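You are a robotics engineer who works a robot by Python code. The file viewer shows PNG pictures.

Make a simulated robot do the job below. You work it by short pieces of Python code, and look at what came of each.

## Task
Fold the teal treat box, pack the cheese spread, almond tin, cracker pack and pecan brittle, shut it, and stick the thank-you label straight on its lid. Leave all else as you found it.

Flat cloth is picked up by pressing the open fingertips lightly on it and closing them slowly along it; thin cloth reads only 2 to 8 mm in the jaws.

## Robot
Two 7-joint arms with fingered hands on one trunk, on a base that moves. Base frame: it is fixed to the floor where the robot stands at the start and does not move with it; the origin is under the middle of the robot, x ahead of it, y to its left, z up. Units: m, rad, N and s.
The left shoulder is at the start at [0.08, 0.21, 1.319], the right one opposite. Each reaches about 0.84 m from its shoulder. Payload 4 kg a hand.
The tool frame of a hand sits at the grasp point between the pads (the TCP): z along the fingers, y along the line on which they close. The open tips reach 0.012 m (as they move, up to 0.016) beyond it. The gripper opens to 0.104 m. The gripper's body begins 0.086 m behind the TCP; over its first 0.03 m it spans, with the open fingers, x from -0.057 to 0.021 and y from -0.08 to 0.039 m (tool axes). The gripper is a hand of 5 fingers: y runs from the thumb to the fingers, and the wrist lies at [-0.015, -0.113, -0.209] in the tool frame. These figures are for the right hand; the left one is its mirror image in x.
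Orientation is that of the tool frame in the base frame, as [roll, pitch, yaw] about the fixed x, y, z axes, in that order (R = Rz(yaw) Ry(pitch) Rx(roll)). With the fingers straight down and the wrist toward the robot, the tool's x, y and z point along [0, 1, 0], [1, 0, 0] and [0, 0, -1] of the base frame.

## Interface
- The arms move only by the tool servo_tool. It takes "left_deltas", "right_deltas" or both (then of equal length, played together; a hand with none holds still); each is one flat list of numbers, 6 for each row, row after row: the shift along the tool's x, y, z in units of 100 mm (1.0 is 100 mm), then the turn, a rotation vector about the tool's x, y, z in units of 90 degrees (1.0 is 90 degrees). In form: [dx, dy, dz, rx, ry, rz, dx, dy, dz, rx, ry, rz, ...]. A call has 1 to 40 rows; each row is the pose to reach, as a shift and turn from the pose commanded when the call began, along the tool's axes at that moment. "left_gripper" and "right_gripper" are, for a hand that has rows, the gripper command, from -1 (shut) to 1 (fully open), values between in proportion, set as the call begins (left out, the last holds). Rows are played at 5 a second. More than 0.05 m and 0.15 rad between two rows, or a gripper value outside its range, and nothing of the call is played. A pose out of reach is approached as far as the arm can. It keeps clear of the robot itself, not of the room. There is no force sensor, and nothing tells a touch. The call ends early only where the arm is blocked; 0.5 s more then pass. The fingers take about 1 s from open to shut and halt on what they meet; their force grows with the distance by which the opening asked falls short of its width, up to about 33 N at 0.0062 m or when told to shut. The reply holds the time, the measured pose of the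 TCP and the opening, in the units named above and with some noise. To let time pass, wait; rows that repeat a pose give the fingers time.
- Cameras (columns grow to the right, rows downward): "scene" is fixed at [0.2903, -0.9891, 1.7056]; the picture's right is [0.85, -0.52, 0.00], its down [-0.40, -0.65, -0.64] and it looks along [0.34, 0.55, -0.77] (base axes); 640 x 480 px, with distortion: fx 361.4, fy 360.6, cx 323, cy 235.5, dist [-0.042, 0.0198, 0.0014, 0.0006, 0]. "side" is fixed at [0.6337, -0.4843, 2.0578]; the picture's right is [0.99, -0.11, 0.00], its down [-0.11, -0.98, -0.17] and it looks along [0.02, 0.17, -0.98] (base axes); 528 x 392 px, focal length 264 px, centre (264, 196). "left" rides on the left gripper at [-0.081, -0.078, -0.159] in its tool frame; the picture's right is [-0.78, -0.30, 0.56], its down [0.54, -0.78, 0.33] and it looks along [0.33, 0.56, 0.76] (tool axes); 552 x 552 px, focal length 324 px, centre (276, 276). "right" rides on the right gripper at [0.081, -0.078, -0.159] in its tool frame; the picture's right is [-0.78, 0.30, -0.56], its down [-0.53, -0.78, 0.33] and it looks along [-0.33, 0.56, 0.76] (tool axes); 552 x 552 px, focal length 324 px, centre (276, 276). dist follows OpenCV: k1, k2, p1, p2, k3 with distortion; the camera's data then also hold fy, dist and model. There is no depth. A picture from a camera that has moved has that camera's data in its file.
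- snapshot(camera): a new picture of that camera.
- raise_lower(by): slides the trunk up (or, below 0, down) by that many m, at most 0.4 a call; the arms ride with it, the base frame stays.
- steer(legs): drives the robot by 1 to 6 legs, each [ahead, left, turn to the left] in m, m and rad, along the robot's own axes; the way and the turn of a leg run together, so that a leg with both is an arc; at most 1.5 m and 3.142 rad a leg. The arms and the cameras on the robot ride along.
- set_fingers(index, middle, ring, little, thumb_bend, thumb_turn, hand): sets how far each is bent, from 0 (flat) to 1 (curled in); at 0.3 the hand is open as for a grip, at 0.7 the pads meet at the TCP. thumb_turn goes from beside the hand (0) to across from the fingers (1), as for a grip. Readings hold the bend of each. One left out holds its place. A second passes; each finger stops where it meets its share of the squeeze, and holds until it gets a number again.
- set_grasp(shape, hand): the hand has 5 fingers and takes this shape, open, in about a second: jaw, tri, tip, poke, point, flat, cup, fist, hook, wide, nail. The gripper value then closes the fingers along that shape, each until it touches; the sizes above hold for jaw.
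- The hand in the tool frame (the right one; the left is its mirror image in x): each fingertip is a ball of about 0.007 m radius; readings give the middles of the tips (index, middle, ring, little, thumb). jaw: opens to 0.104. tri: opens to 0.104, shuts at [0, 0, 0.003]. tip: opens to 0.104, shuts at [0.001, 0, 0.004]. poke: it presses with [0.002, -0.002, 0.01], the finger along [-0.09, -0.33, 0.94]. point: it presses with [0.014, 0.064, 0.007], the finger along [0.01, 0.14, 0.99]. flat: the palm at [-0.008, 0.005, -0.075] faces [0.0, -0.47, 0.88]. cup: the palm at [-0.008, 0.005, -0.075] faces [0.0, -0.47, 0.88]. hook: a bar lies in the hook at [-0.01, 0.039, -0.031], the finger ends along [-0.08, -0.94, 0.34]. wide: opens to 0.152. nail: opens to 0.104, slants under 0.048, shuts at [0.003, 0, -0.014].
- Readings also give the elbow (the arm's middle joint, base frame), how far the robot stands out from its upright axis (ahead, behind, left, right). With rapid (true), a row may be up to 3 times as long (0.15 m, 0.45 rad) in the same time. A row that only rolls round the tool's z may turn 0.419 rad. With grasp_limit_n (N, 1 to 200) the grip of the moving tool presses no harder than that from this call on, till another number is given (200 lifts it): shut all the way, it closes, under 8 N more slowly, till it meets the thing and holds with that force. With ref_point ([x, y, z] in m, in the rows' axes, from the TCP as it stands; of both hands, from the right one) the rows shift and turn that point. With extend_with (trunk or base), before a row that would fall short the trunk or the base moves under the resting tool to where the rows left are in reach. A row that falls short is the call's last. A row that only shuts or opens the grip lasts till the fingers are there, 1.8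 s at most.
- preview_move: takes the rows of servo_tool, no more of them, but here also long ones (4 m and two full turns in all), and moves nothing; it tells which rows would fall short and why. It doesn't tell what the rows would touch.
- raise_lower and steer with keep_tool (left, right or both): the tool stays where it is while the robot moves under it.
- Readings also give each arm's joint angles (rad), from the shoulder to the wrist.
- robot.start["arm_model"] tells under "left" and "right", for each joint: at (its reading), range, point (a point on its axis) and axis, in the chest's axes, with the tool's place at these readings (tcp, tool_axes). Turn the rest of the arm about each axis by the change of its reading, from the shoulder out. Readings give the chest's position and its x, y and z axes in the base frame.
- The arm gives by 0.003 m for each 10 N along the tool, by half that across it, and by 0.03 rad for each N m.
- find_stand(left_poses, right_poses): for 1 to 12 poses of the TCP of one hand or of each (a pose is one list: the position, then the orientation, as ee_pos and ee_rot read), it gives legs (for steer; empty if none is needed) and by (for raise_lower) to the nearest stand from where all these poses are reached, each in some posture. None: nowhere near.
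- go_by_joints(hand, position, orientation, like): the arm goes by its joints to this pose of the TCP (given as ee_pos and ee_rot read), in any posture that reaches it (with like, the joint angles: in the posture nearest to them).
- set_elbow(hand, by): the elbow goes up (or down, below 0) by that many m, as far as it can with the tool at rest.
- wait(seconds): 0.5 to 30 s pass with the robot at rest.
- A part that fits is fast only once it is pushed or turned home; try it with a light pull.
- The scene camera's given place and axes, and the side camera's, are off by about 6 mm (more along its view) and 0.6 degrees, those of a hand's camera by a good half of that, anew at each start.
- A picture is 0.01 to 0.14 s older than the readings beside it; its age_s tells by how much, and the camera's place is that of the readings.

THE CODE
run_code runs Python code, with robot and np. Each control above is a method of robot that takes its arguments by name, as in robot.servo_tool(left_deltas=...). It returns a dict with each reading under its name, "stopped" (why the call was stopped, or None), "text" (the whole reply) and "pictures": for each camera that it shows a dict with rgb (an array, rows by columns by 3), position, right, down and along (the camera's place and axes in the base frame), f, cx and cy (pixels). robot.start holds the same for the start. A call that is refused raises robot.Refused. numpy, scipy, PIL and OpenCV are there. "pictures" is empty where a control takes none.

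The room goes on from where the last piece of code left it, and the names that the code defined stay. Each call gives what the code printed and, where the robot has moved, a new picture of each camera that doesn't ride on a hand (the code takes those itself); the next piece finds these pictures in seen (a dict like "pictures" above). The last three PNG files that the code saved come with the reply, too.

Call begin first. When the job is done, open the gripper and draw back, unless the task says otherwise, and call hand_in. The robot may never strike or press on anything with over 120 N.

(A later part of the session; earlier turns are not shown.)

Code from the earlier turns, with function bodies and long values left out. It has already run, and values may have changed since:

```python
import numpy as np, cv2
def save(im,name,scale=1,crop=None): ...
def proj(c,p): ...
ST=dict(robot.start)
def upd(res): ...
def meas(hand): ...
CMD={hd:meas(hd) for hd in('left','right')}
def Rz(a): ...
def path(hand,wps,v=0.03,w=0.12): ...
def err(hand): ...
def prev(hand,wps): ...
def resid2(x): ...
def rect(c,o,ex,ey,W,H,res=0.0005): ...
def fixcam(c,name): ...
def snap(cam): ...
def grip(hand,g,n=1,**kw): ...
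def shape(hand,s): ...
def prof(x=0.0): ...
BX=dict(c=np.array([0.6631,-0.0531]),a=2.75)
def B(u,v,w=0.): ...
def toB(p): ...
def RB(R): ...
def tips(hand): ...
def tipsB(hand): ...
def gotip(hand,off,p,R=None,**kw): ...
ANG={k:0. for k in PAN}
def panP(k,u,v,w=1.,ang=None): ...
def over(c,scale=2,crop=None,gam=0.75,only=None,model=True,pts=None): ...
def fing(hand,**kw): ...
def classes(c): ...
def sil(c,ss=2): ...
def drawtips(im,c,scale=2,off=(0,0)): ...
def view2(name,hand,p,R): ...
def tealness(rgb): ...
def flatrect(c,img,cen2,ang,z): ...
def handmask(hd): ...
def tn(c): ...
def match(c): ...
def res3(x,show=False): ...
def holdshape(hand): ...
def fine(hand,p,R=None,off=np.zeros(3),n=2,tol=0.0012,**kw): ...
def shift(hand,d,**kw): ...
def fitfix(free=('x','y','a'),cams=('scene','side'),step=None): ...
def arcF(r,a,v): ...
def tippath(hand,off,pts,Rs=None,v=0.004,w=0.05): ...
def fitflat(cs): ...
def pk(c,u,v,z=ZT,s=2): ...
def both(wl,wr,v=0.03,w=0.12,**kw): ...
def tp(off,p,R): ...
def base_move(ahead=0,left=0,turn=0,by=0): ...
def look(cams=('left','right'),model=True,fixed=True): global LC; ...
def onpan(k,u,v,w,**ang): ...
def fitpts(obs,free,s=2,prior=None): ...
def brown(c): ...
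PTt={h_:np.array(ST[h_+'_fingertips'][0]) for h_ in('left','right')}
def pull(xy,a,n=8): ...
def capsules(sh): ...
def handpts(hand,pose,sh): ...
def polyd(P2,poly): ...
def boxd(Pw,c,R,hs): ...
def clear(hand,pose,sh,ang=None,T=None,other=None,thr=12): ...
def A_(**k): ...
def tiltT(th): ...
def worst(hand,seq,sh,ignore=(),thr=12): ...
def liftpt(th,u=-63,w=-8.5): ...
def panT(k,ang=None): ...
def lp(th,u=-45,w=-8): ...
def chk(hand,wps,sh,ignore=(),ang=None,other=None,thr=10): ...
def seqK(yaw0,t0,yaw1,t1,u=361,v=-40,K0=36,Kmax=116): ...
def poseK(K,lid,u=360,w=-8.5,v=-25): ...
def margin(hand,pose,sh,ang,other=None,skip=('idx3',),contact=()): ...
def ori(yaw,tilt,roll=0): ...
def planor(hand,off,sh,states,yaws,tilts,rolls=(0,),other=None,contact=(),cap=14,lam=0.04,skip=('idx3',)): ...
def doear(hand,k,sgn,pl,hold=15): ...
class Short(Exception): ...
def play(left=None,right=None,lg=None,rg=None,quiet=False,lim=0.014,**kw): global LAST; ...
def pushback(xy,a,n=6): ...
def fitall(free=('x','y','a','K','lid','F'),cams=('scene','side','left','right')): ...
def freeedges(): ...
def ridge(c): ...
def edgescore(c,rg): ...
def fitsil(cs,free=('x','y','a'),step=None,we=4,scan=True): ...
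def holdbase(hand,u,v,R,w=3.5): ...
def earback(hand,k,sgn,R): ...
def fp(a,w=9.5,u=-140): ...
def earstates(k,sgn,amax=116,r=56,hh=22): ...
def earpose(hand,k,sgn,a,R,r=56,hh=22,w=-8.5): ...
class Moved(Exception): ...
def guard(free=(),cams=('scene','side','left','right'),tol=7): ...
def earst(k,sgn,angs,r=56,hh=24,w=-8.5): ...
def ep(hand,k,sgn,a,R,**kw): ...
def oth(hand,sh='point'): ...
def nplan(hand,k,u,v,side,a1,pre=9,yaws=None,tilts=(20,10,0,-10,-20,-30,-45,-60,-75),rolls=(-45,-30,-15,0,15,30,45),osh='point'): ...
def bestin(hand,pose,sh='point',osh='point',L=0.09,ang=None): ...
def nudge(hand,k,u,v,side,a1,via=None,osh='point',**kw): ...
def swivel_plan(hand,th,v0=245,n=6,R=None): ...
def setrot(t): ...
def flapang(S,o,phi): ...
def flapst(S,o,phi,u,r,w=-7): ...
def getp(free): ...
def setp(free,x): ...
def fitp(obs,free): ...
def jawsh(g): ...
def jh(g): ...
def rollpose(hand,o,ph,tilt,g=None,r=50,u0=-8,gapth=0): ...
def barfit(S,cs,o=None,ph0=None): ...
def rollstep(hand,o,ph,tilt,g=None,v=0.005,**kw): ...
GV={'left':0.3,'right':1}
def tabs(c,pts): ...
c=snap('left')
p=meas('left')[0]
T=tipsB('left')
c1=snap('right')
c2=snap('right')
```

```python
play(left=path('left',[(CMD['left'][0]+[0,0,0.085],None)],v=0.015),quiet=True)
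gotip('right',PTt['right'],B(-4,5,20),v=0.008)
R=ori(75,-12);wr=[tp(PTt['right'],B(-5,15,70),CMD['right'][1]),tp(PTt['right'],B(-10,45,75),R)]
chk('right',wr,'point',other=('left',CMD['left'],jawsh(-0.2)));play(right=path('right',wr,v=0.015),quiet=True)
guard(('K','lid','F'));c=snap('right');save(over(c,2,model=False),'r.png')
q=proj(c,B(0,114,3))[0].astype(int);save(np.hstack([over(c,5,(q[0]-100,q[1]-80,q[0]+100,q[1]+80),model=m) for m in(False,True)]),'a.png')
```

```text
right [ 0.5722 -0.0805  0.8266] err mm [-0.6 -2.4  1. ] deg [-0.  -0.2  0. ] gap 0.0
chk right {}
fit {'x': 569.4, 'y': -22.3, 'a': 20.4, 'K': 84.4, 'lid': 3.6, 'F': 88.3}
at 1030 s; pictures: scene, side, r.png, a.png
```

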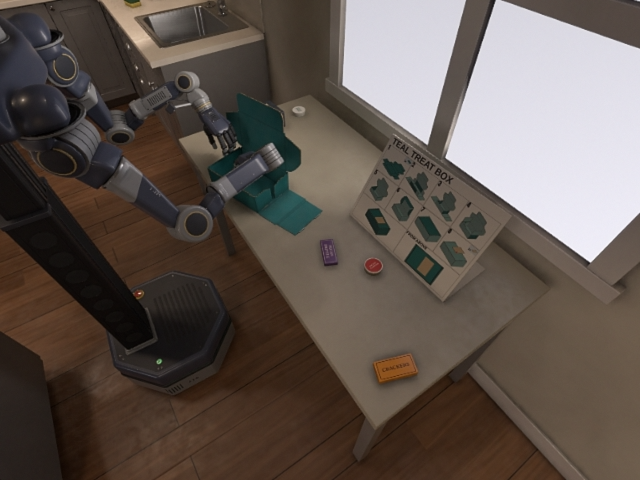

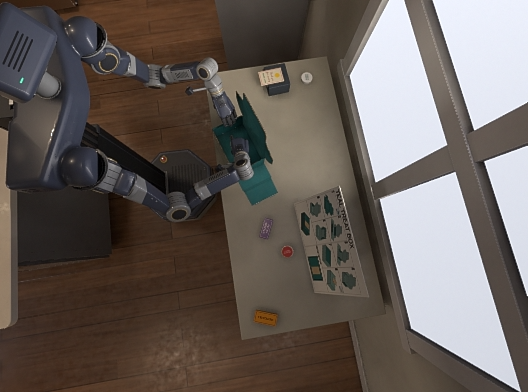

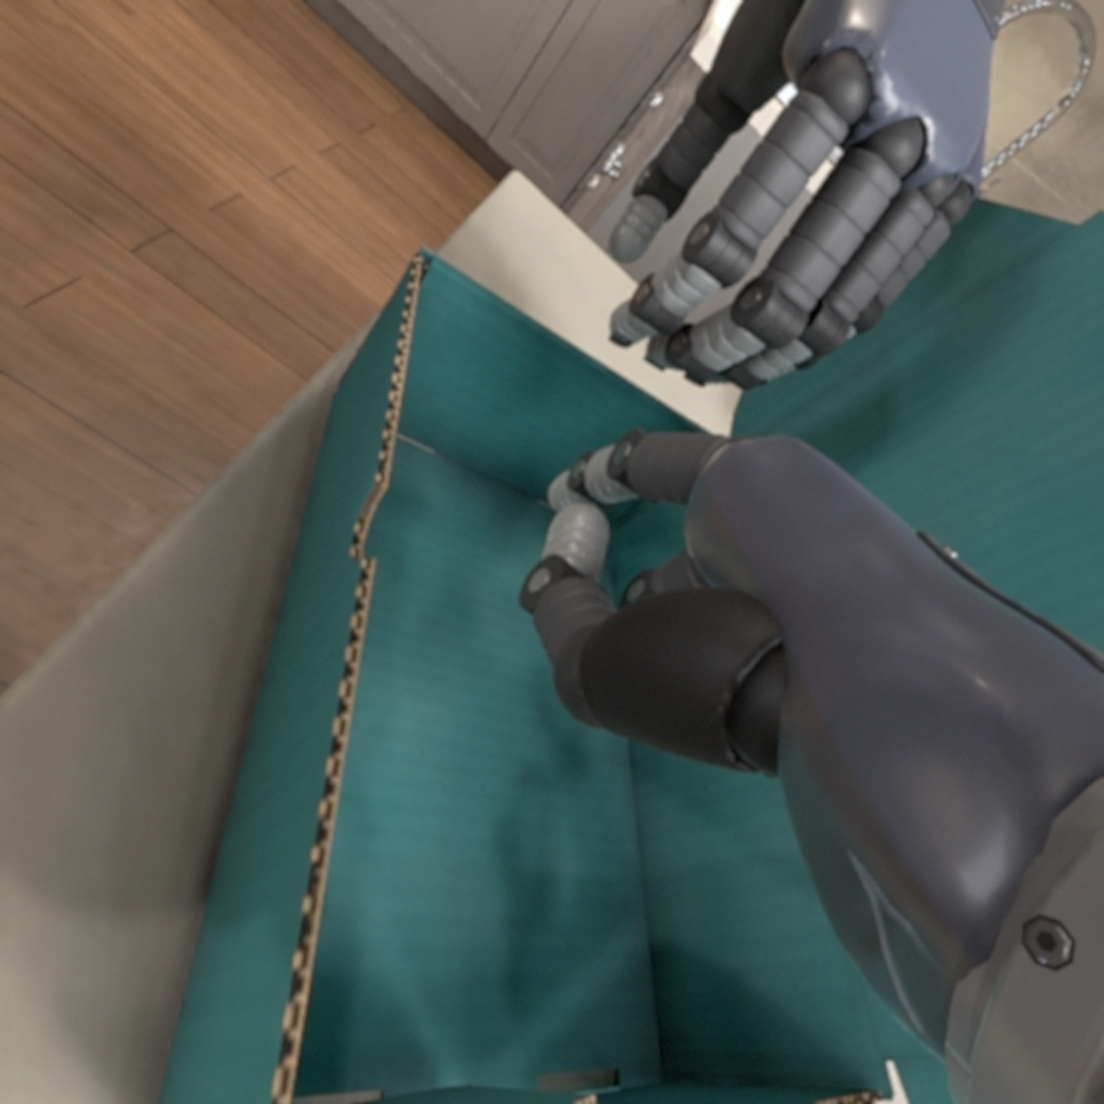

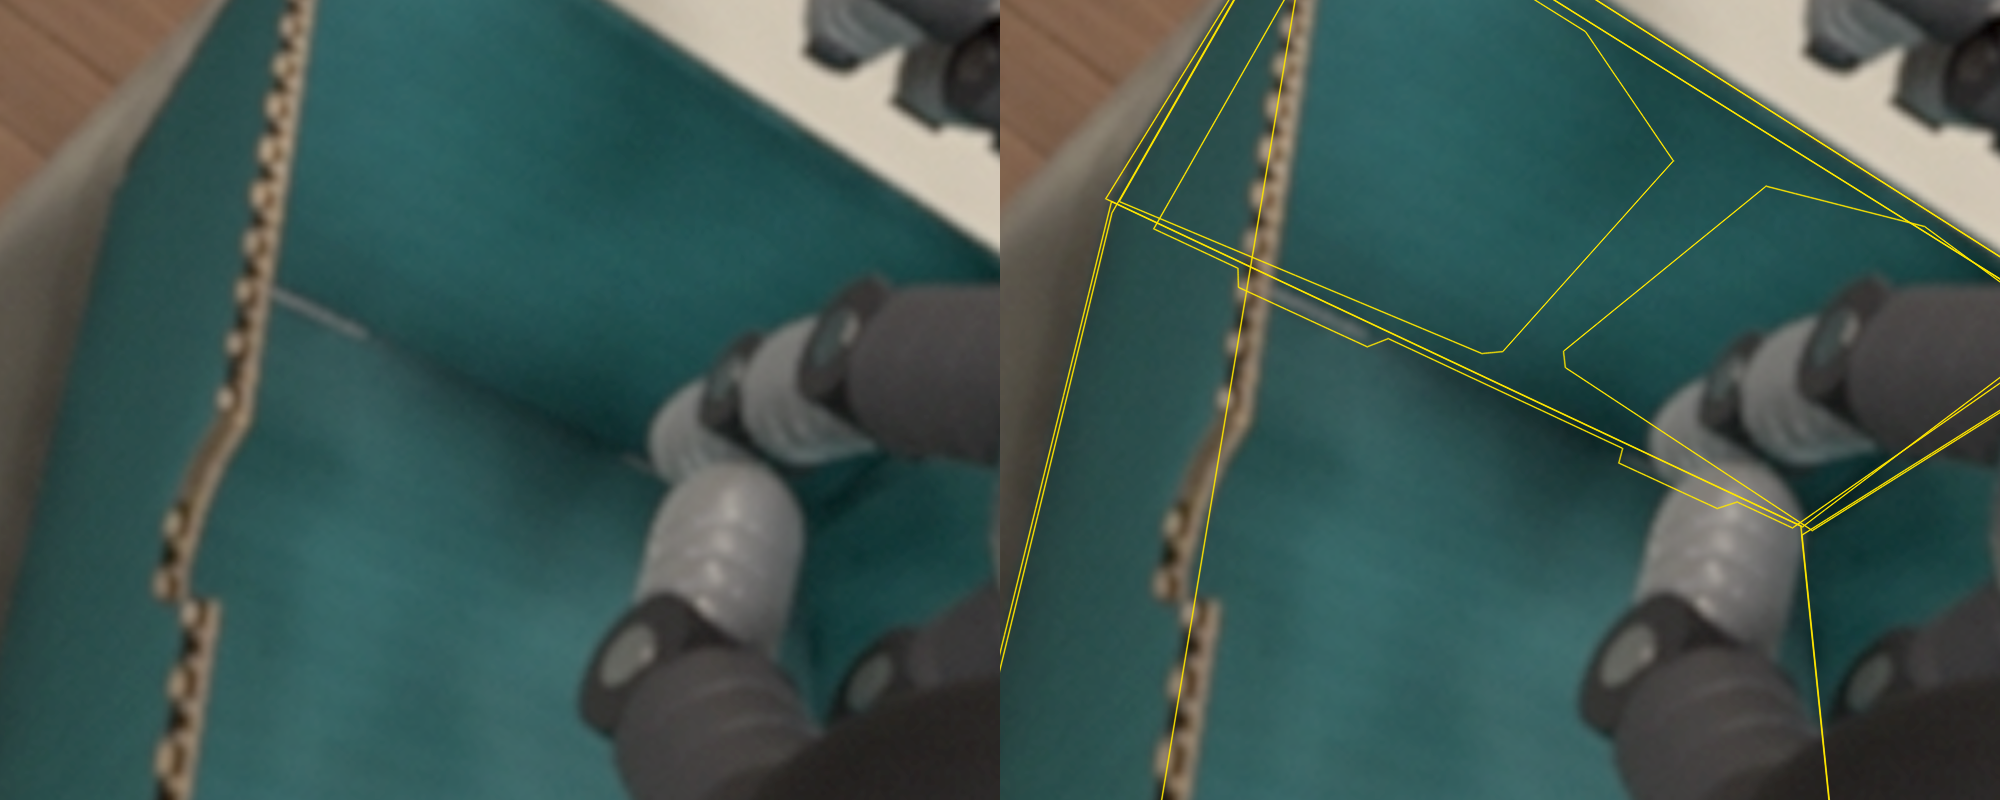

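```python
wr=[tp(PTt['right'],B(-15,-10,130),ori(60,0)),tp(PTt['right'],B(-60,-230,190),ori(20,0))]
chk('right',wr,'point',other=('left',CMD['left'],jawsh(-0.2)));play(right=path('right',wr),quiet=True)
upd(robot.wait(seconds=0.5));guard(('K','lid','F','FR','KR'));print(BX)
def boxto(c,a,pose):
    "the pose that rides with the box when it is moved to centre c, angle a"
    Q=Rz(a-BX['a']);c0=np.array([*BX['c'],0]);return (np.array([*c,0])+Q@(pose[0]-c0),Q@pose[1])
gp=(B(-8,116,42),ori(-90,0));print(clear('left',gp,jawsh(-0.5),thr=8))
mv=[boxto(BX['c']+(np.array([0.563,-0.016])-BX['c'])*t,BX['a']+(-15-BX['a'])*t,gp) for t in np.linspace(0,1,8)[1:]]
_=prev('left',[gp]+mv)
```

```text
chk right {}
fit {'x': 569.9, 'y': -19.7, 'a': 20.5, 'K': 82.5, 'lid': 8.9, 'F': 88.1, 'FR': 94.3, 'KR': 90.0}
{'c': array([ 0.5699, -0.0197]), 'a': np.float64(20.508711701738903)}
{'lit3/IL': 3, 'th3/OL': 6, 'th3/FL': 7, 'ring3/IL': 7}
every row is in reach
left fingertips at the last pose, as now bent (base frame): [[0.573, 0.074, 0.836], [0.59, 0.07, 0.836], [0.606, 0.066, 0.84], [0.619, 0.059, 0.852], [0.594, 0.128, 0.837]]
at 1033 s; pictures: scene, side
```

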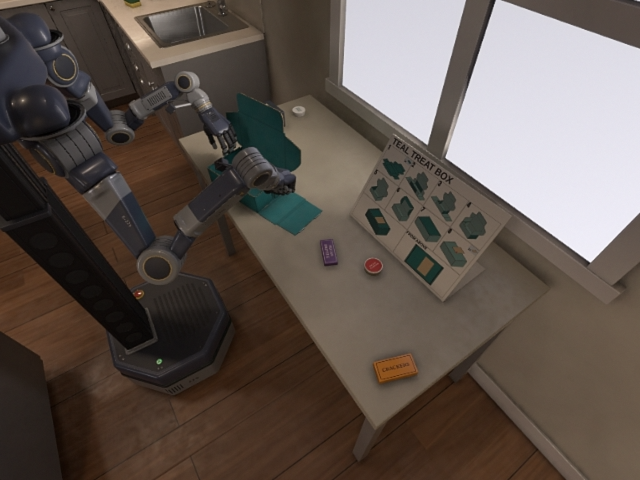

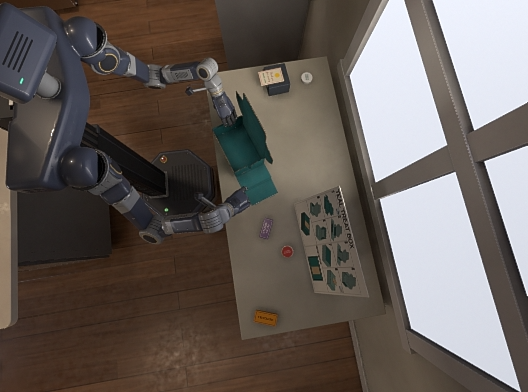

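```python
play(left=path('left',[(gp[0]+[0,0,0.06],gp[1])]),lg=-0.35,quiet=True);play(left=path('left',[gp],v=0.012))
grip('left',-1,7,grasp_limit_n=18);print(ST['left_finger_gap'],err('left'),tipsB('left'))
A0=BX['a'];play(left=path('left',mv[:3],v=0.008,w=0.05));upd(robot.wait(seconds=0.5))
BX['a']=A0+(-15-A0)*3/7;fitall(('x','y','a'));fitall(('x','y','a','K','lid'));print('expected a',A0+(-15-A0)*3/7);look()
```

```text
left [0.5218 0.0865 0.84  ] err mm [-0.   0.3 -1.5] deg [-0.1 -0.  -0.2] gap 0.032
0.0016 (array([ 0.0001,  0.0004, -0.001 ]), array([-0.1055,  0.0218, -0.1687])) [[-15.3 108.2  36.5]
 [  4.1 110.5  37.3]
 [ 19.7 112.5  41.5]
 [ 34.2 112.9  53.4]
 [ -9.  128.   38.7]]
left [0.5491 0.0981 0.8407] err mm [ 0.8  1.4 -0.8] deg [-0.   0.1  0.2] gap 0.0015
fit {'x': 587.9, 'y': -11.5, 'a': 15.3}
fit {'x': 587.2, 'y': -11.1, 'a': 15.4, 'K': 84.0, 'lid': 5.0}
expected a 5.29069240099366
at 1040 s; pictures: scene, side, l.png, r.png, s.png
```

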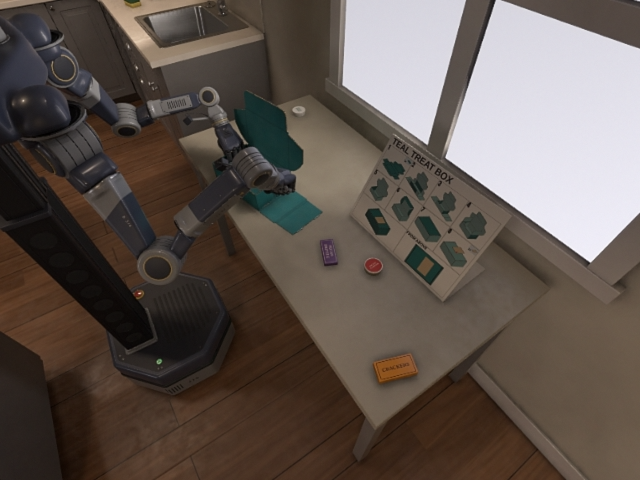

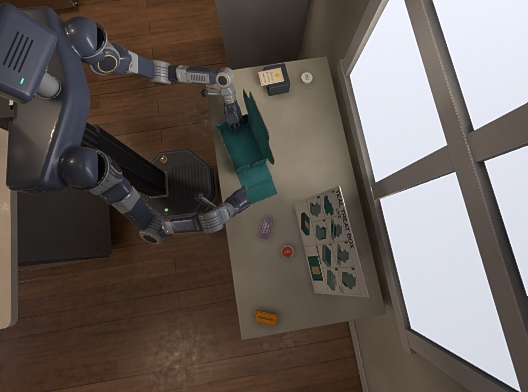

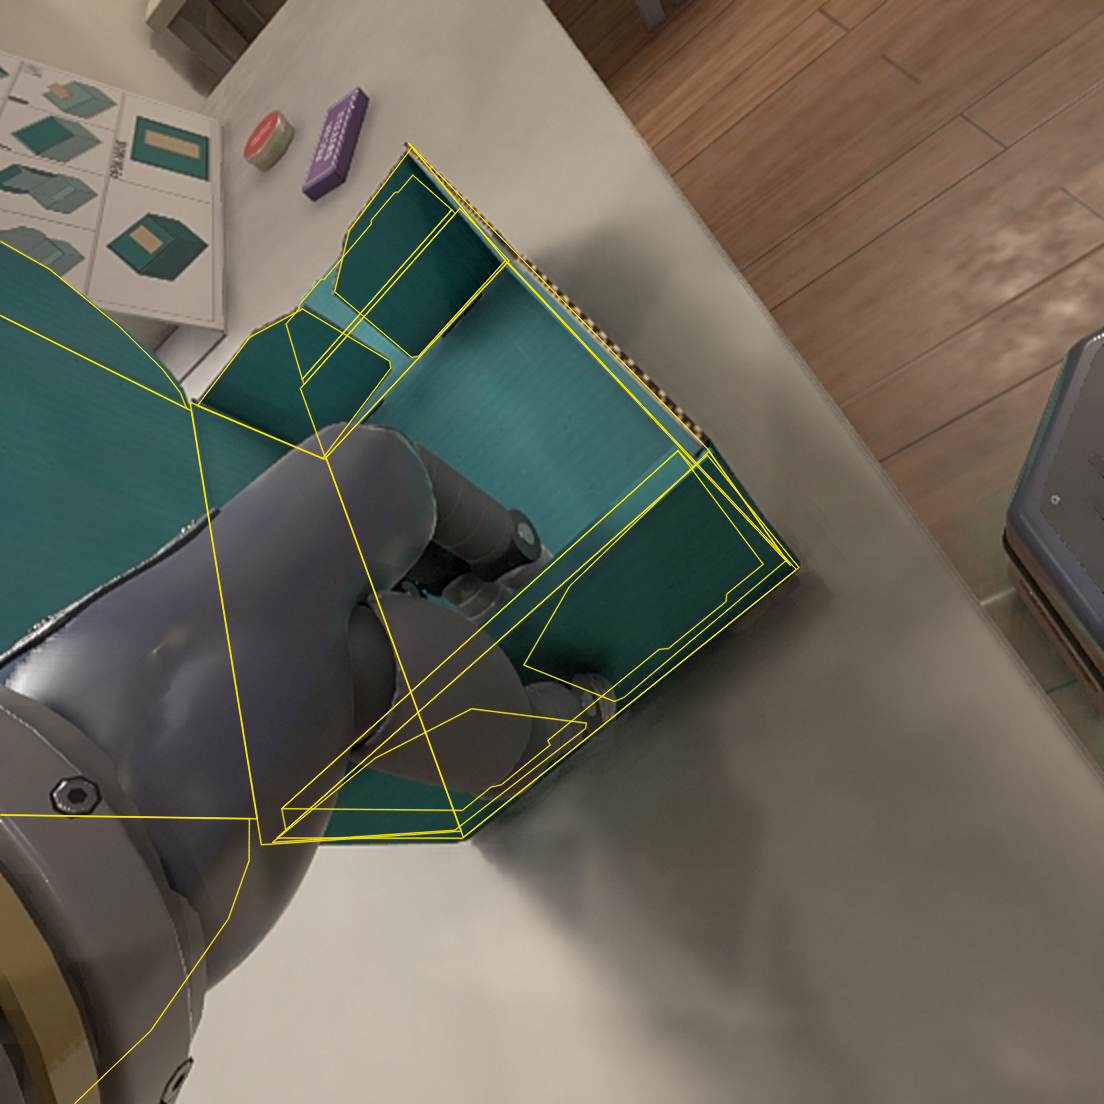

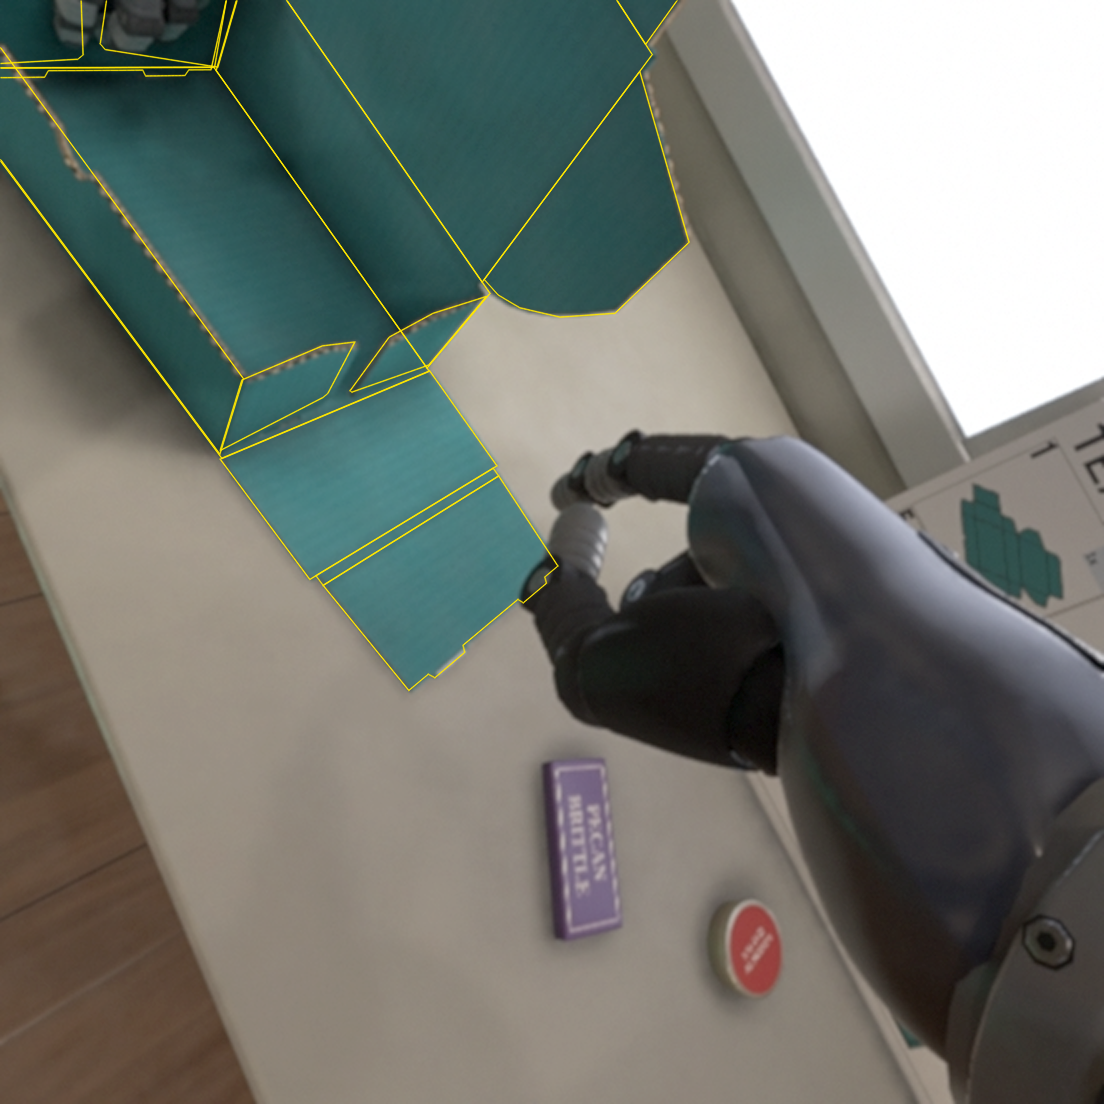

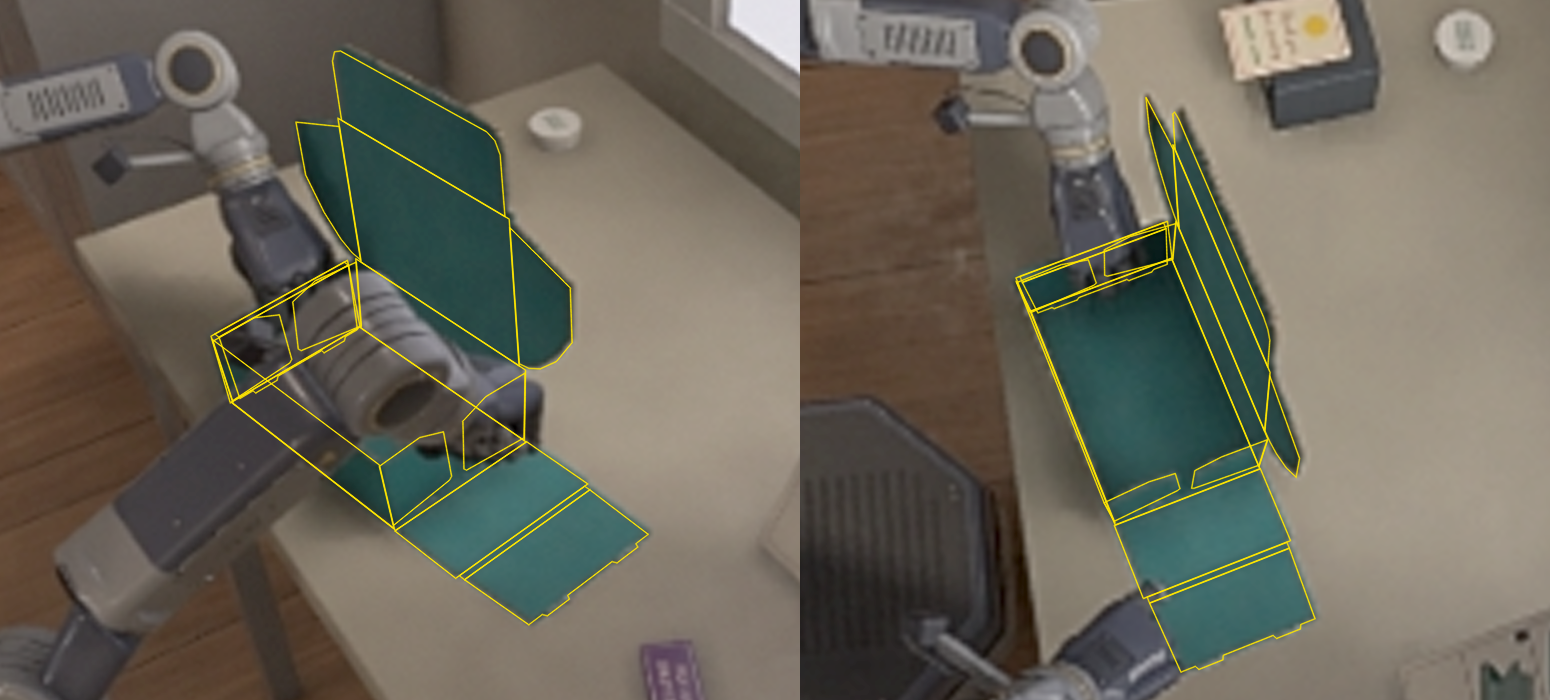

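```python
ANG['K']=85;ANG['lid']=3
Rr=ori(10,8);a0=tp(PTt['right'],B(86,-245,4.5),Rr);a1=tp(PTt['right'],B(77,-245,4.5),Rr)
dv=Rz(BX['a'])@np.array([0,1.,0]);du=Rz(BX['a'])@np.array([1.,0,0])
ap=[(a0[0]-0.03*du-0.015*dv+[0,0,0.13],Rr),(a0[0]+[0,0,0.015],Rr),a0]
chk('right',ap,'point')
cT,aT=np.array([0.563,-0.016]),-15;ts=np.linspace(0,1,11)[1:]
gL=(CMD['left'][0],ori(-90,0));print(toB(gL[0]))
wl=[];wr=[]
for t in ts:
    c_,a_=BX['c']+(cT-BX['c'])*t,BX['a']+(aT-BX['a'])*t
    p=boxto(c_,a_,gL);lag=10.1*max(0,1-t/0.34);wl.append((p[0],Rz(-lag)@p[1]));wr.append(boxto(c_,a_,a1))
_=prev('right',ap+wr);_=prev('left',wl)
```

```text
chk right {'idx3/table': -4, 'idx3/IR': 7, 'idx2/table': 10}
[ -8.7486 114.1986  42.    ]
every row is in reach
right fingertips at the last pose, as now bent (base frame): [[0.573, -0.274, 0.804], [0.51, -0.291, 0.871], [0.508, -0.306, 0.877], [0.506, -0.319, 0.881], [0.546, -0.267, 0.835]]
every row is in reach
left fingertips at the last pose, as now bent (base frame): [[0.575, 0.093, 0.836], [0.594, 0.09, 0.836], [0.611, 0.088, 0.84], [0.625, 0.085, 0.853], [0.586, 0.11, 0.837]]
at 1040 s; pictures: scene, side
```

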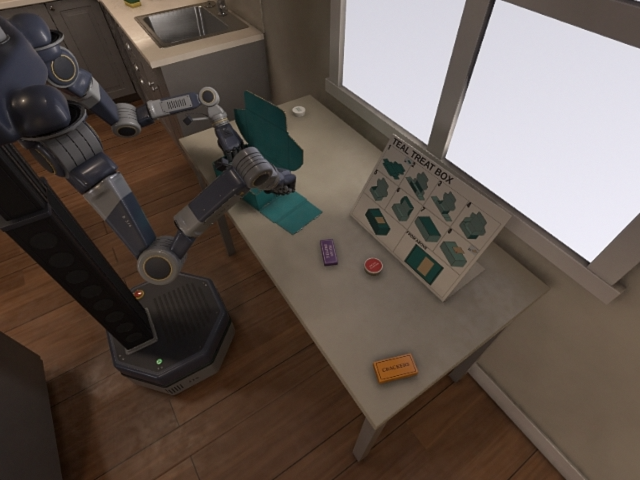

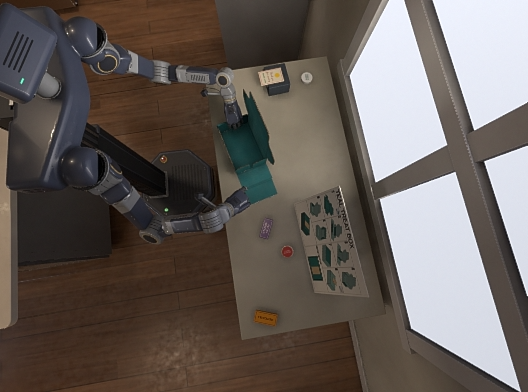

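```python
play(right=path('right',ap[:2]),quiet=True);play(right=path('right',ap[2:],v=0.004));play(right=path('right',[a1],v=0.003),quiet=True)
c0,A0=BX['c'].copy(),BX['a']
both(wl[:5],wr[:5],v=0.008,w=0.05);upd(robot.wait(seconds=0.5));BX['c']=(c0+cT)/2;BX['a']=(A0+aT)/2;guard(('K','lid'),tol=9)
both(wl[5:],wr[5:],v=0.008,w=0.05);upd(robot.wait(seconds=0.5));BX['c']=cT.copy();BX['a']=aT;guard(('K','lid'),tol=9)
dv=Rz(BX['a'])@np.array([0,1.,0]);du=Rz(BX['a'])@np.array([1.,0,0])
play(right=path('right',[(CMD['right'][0]+0.006*du+[0,0,0.008],None),(CMD['right'][0]-0.03*dv+[0,0,0.10],None)],v=0.015),quiet=True)
grip('left',-0.35,3);upd(robot.wait(seconds=0.5));guard(('K','lid','F','FR','KR'));look()
```

```text
right [ 0.6863 -0.2645  0.8143] err mm [ 1.  -0.8  2. ] deg [-0.1 -0.1  0.4] gap 0.096
left [0.5683 0.1004 0.84  ] err mm [ 2.4 -0.2 -1.5] deg [-0.  -0.2 -0.5] gap 0.0007
right [ 0.5941 -0.2841  0.8147] err mm [-0.4 -1.   2.4] deg [ 0.2 -0.4  0.2] gap 0.0959
fit {'x': 575.2, 'y': -11.4, 'a': -0.3, 'K': 84.6, 'lid': 3.5}
left [0.5865 0.099  0.8419] err mm [2.4 2.4 0.4] deg [ 0.  -0.2 -0.6] gap 0.0008
right [ 0.5111 -0.282   0.8146] err mm [ 0.2 -0.8  2.3] deg [ 0.1 -0.6  0.1] gap 0.0957
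fit {'x': 562.5, 'y': -14.5, 'a': -14.9, 'K': 84.4, 'lid': 2.9}
fit {'x': 588.3, 'y': -16.9, 'a': -2.2, 'K': 84.4, 'lid': 4.1, 'F': 91.8, 'FR': 43.5, 'KR': 86.4}
Traceback (most recent call last):
  File "code128", line 7, in <module>
    grip('left',-0.35,3);upd(robot.wait(seconds=0.5));guard(('K','lid','F','FR','KR'));look()
                                                      ~~~~~^^^^^^^^^^^^^^^^^^^^^^^^^^^
  File "code75", line 11, in guard
    if np.hypot(*d[:2])>tol or abs(d[2])>tol*0.4: look();raise Moved(d)
                                                         ^^^^^^^^^^^^^^
Moved: [25.7325 -2.4208 12.7263]
at 1057 s; pictures: scene, side, l.png, r.png, s.png
```

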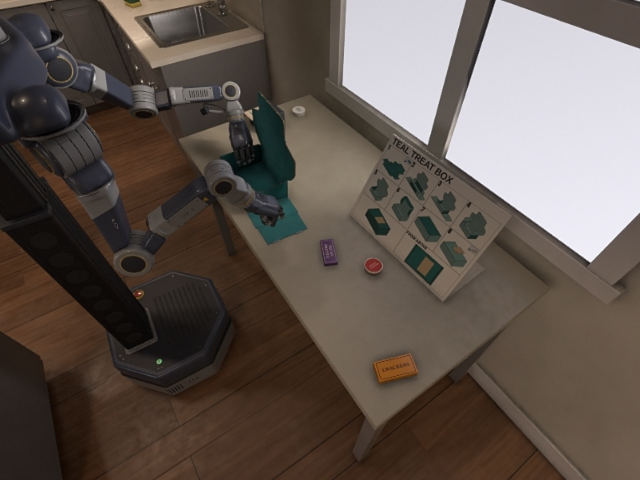

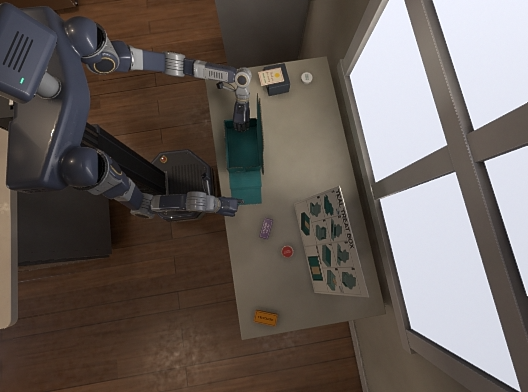

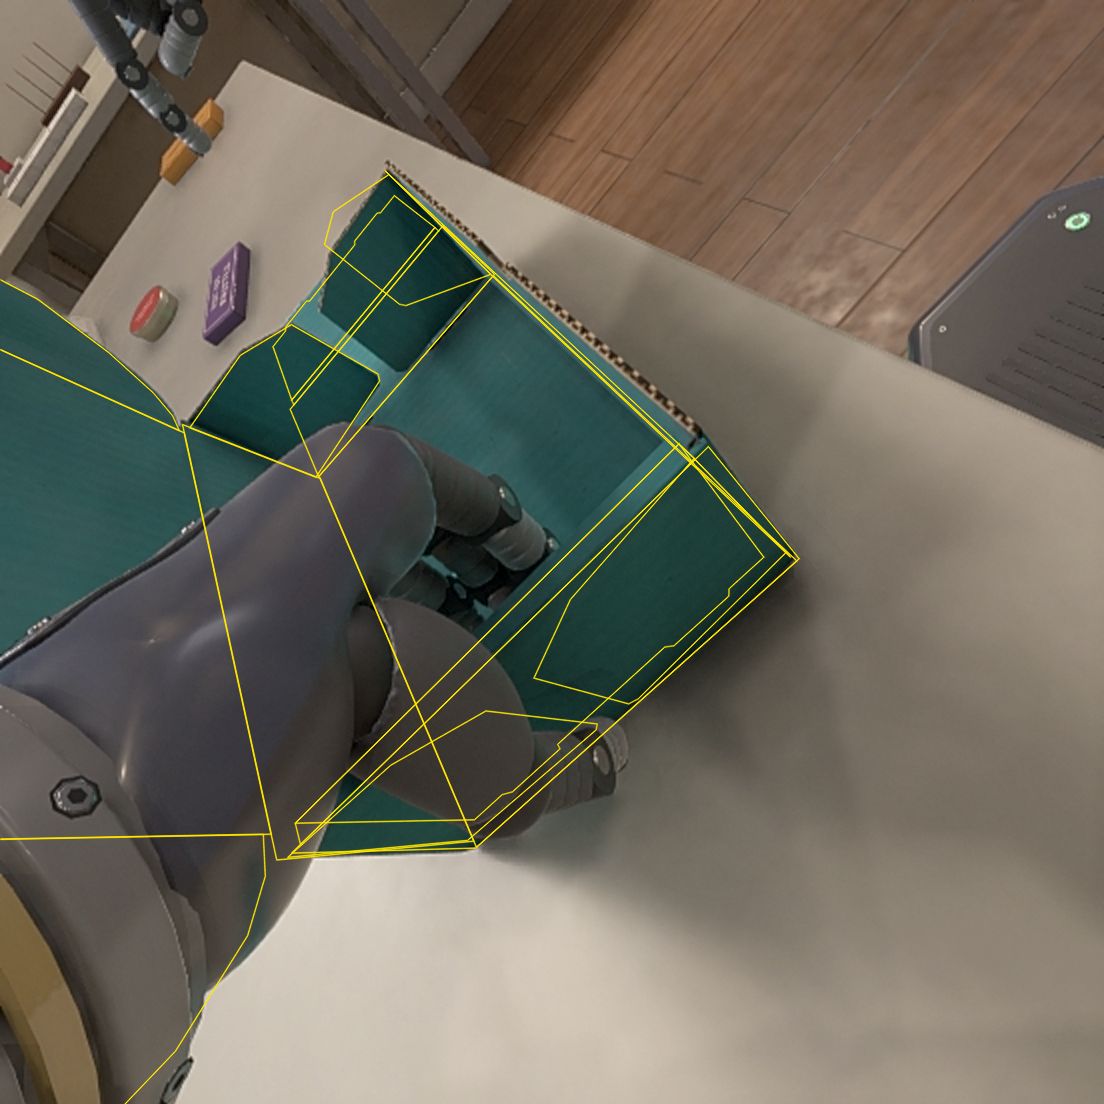

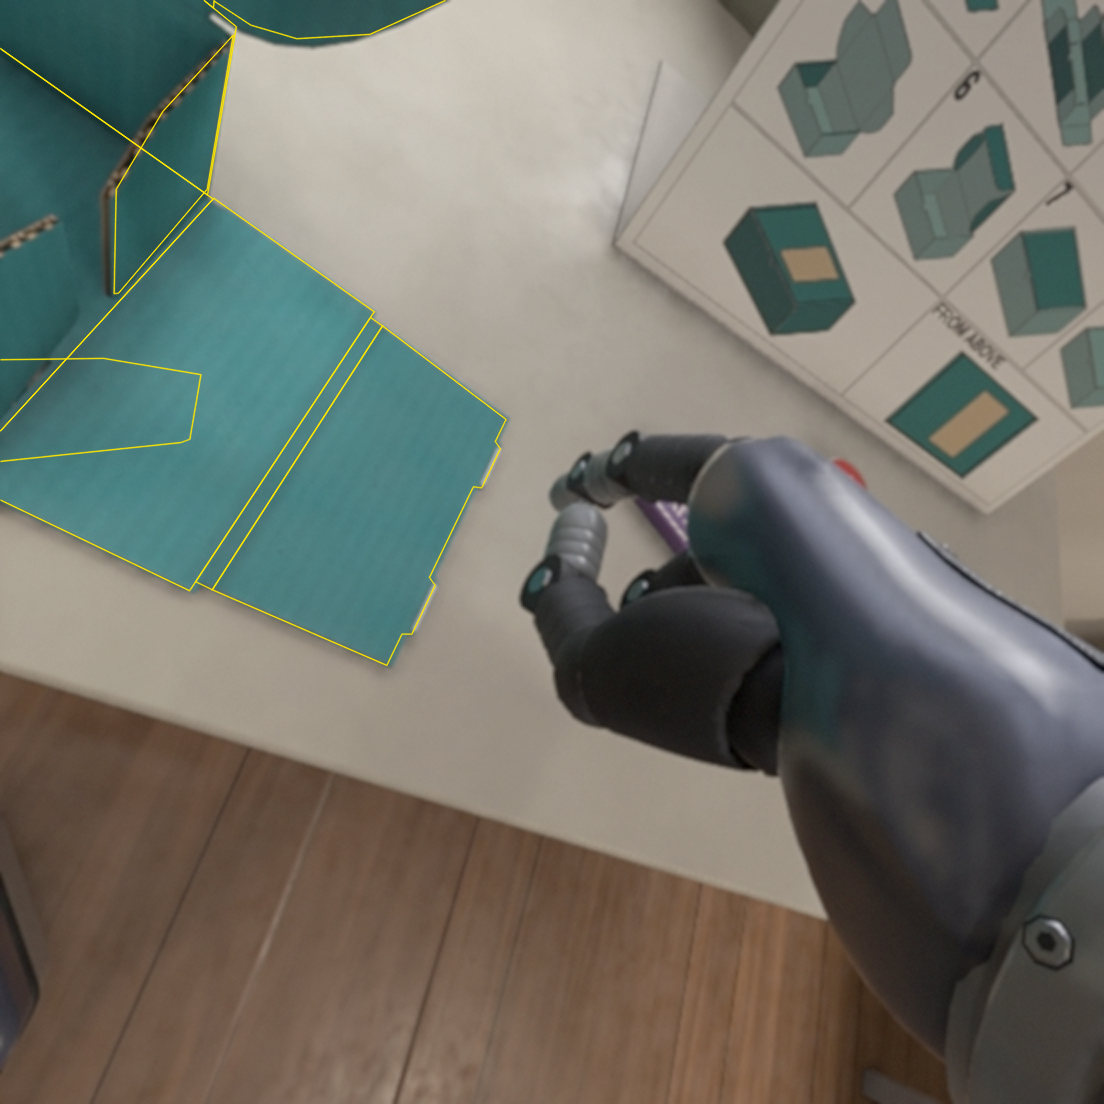

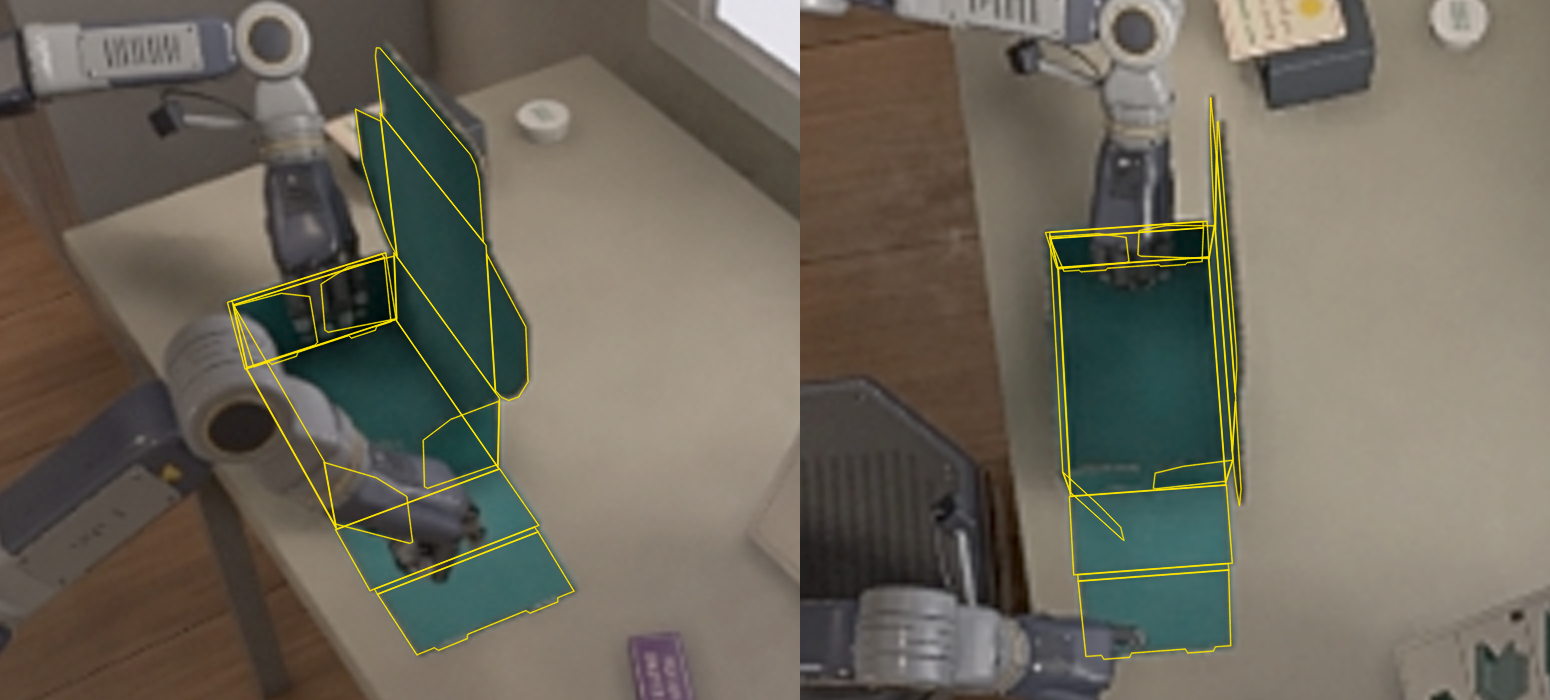

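```python
ANG['FR']=94;ANG['KR']=90;ANG['F']=88.3
play(left=path('left',[(CMD['left'][0]+[0,0,0.08],None),(CMD['left'][0]+[-0.04,0.02,0.12],ori(-75,0))],v=0.015),quiet=True)
shape('left','point');guard(('K','lid'))
Rr=ori(15,8);a0=tp(PTt['right'],B(86,-245,4.5),Rr);a1=tp(PTt['right'],B(77,-245,4.5),Rr)
dv=Rz(BX['a'])@np.array([0,1.,0]);du=Rz(BX['a'])@np.array([1.,0,0])
ap=[(a0[0]-0.03*du-0.015*dv+[0,0,0.12],Rr),(a0[0]+[0,0,0.015],Rr),a0]
chk('right',ap,'point');play(right=path('right',ap[:2]),quiet=True);play(right=path('right',ap[2:],v=0.004));play(right=path('right',[a1],v=0.003),quiet=True)
c0,A0=BX['c'].copy(),BX['a'];pv=B(10,60,0)[:2]
def cab(t): return pv+Rz(t)[:2,:2]@(c0-pv),A0+t
wr=[boxto(*cab(t),a1) for t in(-2.5,-5,-7.5,-10,-12.5,-14.5)]
play(right=path('right',wr,v=0.007));upd(robot.wait(seconds=0.5));BX['c'],BX['a']=cab(-14.5);fitall(('x','y','a'));fitall(('x','y','a','K','lid'));look()
```

```text
fit {'x': 588.5, 'y': -18.5, 'a': -2.1, 'K': 84.2, 'lid': 3.0}
chk right {'idx3/table': -4, 'idx3/IR': 7, 'idx2/table': 10}
right [ 0.6073 -0.297   0.8148] err mm [-0.6 -2.9  2.5] deg [-0.1 -0.2 -0.1] gap 0.0
right [ 0.5144 -0.2833  0.8139] err mm [-0.8 -0.6  1.6] deg [ 0.1 -0.2 -0.1] gap 0.0958
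fit {'x': 567.1, 'y': -6.0, 'a': -15.4}
fit {'x': 566.9, 'y': -6.0, 'a': -15.4, 'K': 84.2, 'lid': 2.7}
at 1070 s; pictures: scene, side, l.png, r.png, s.png
```

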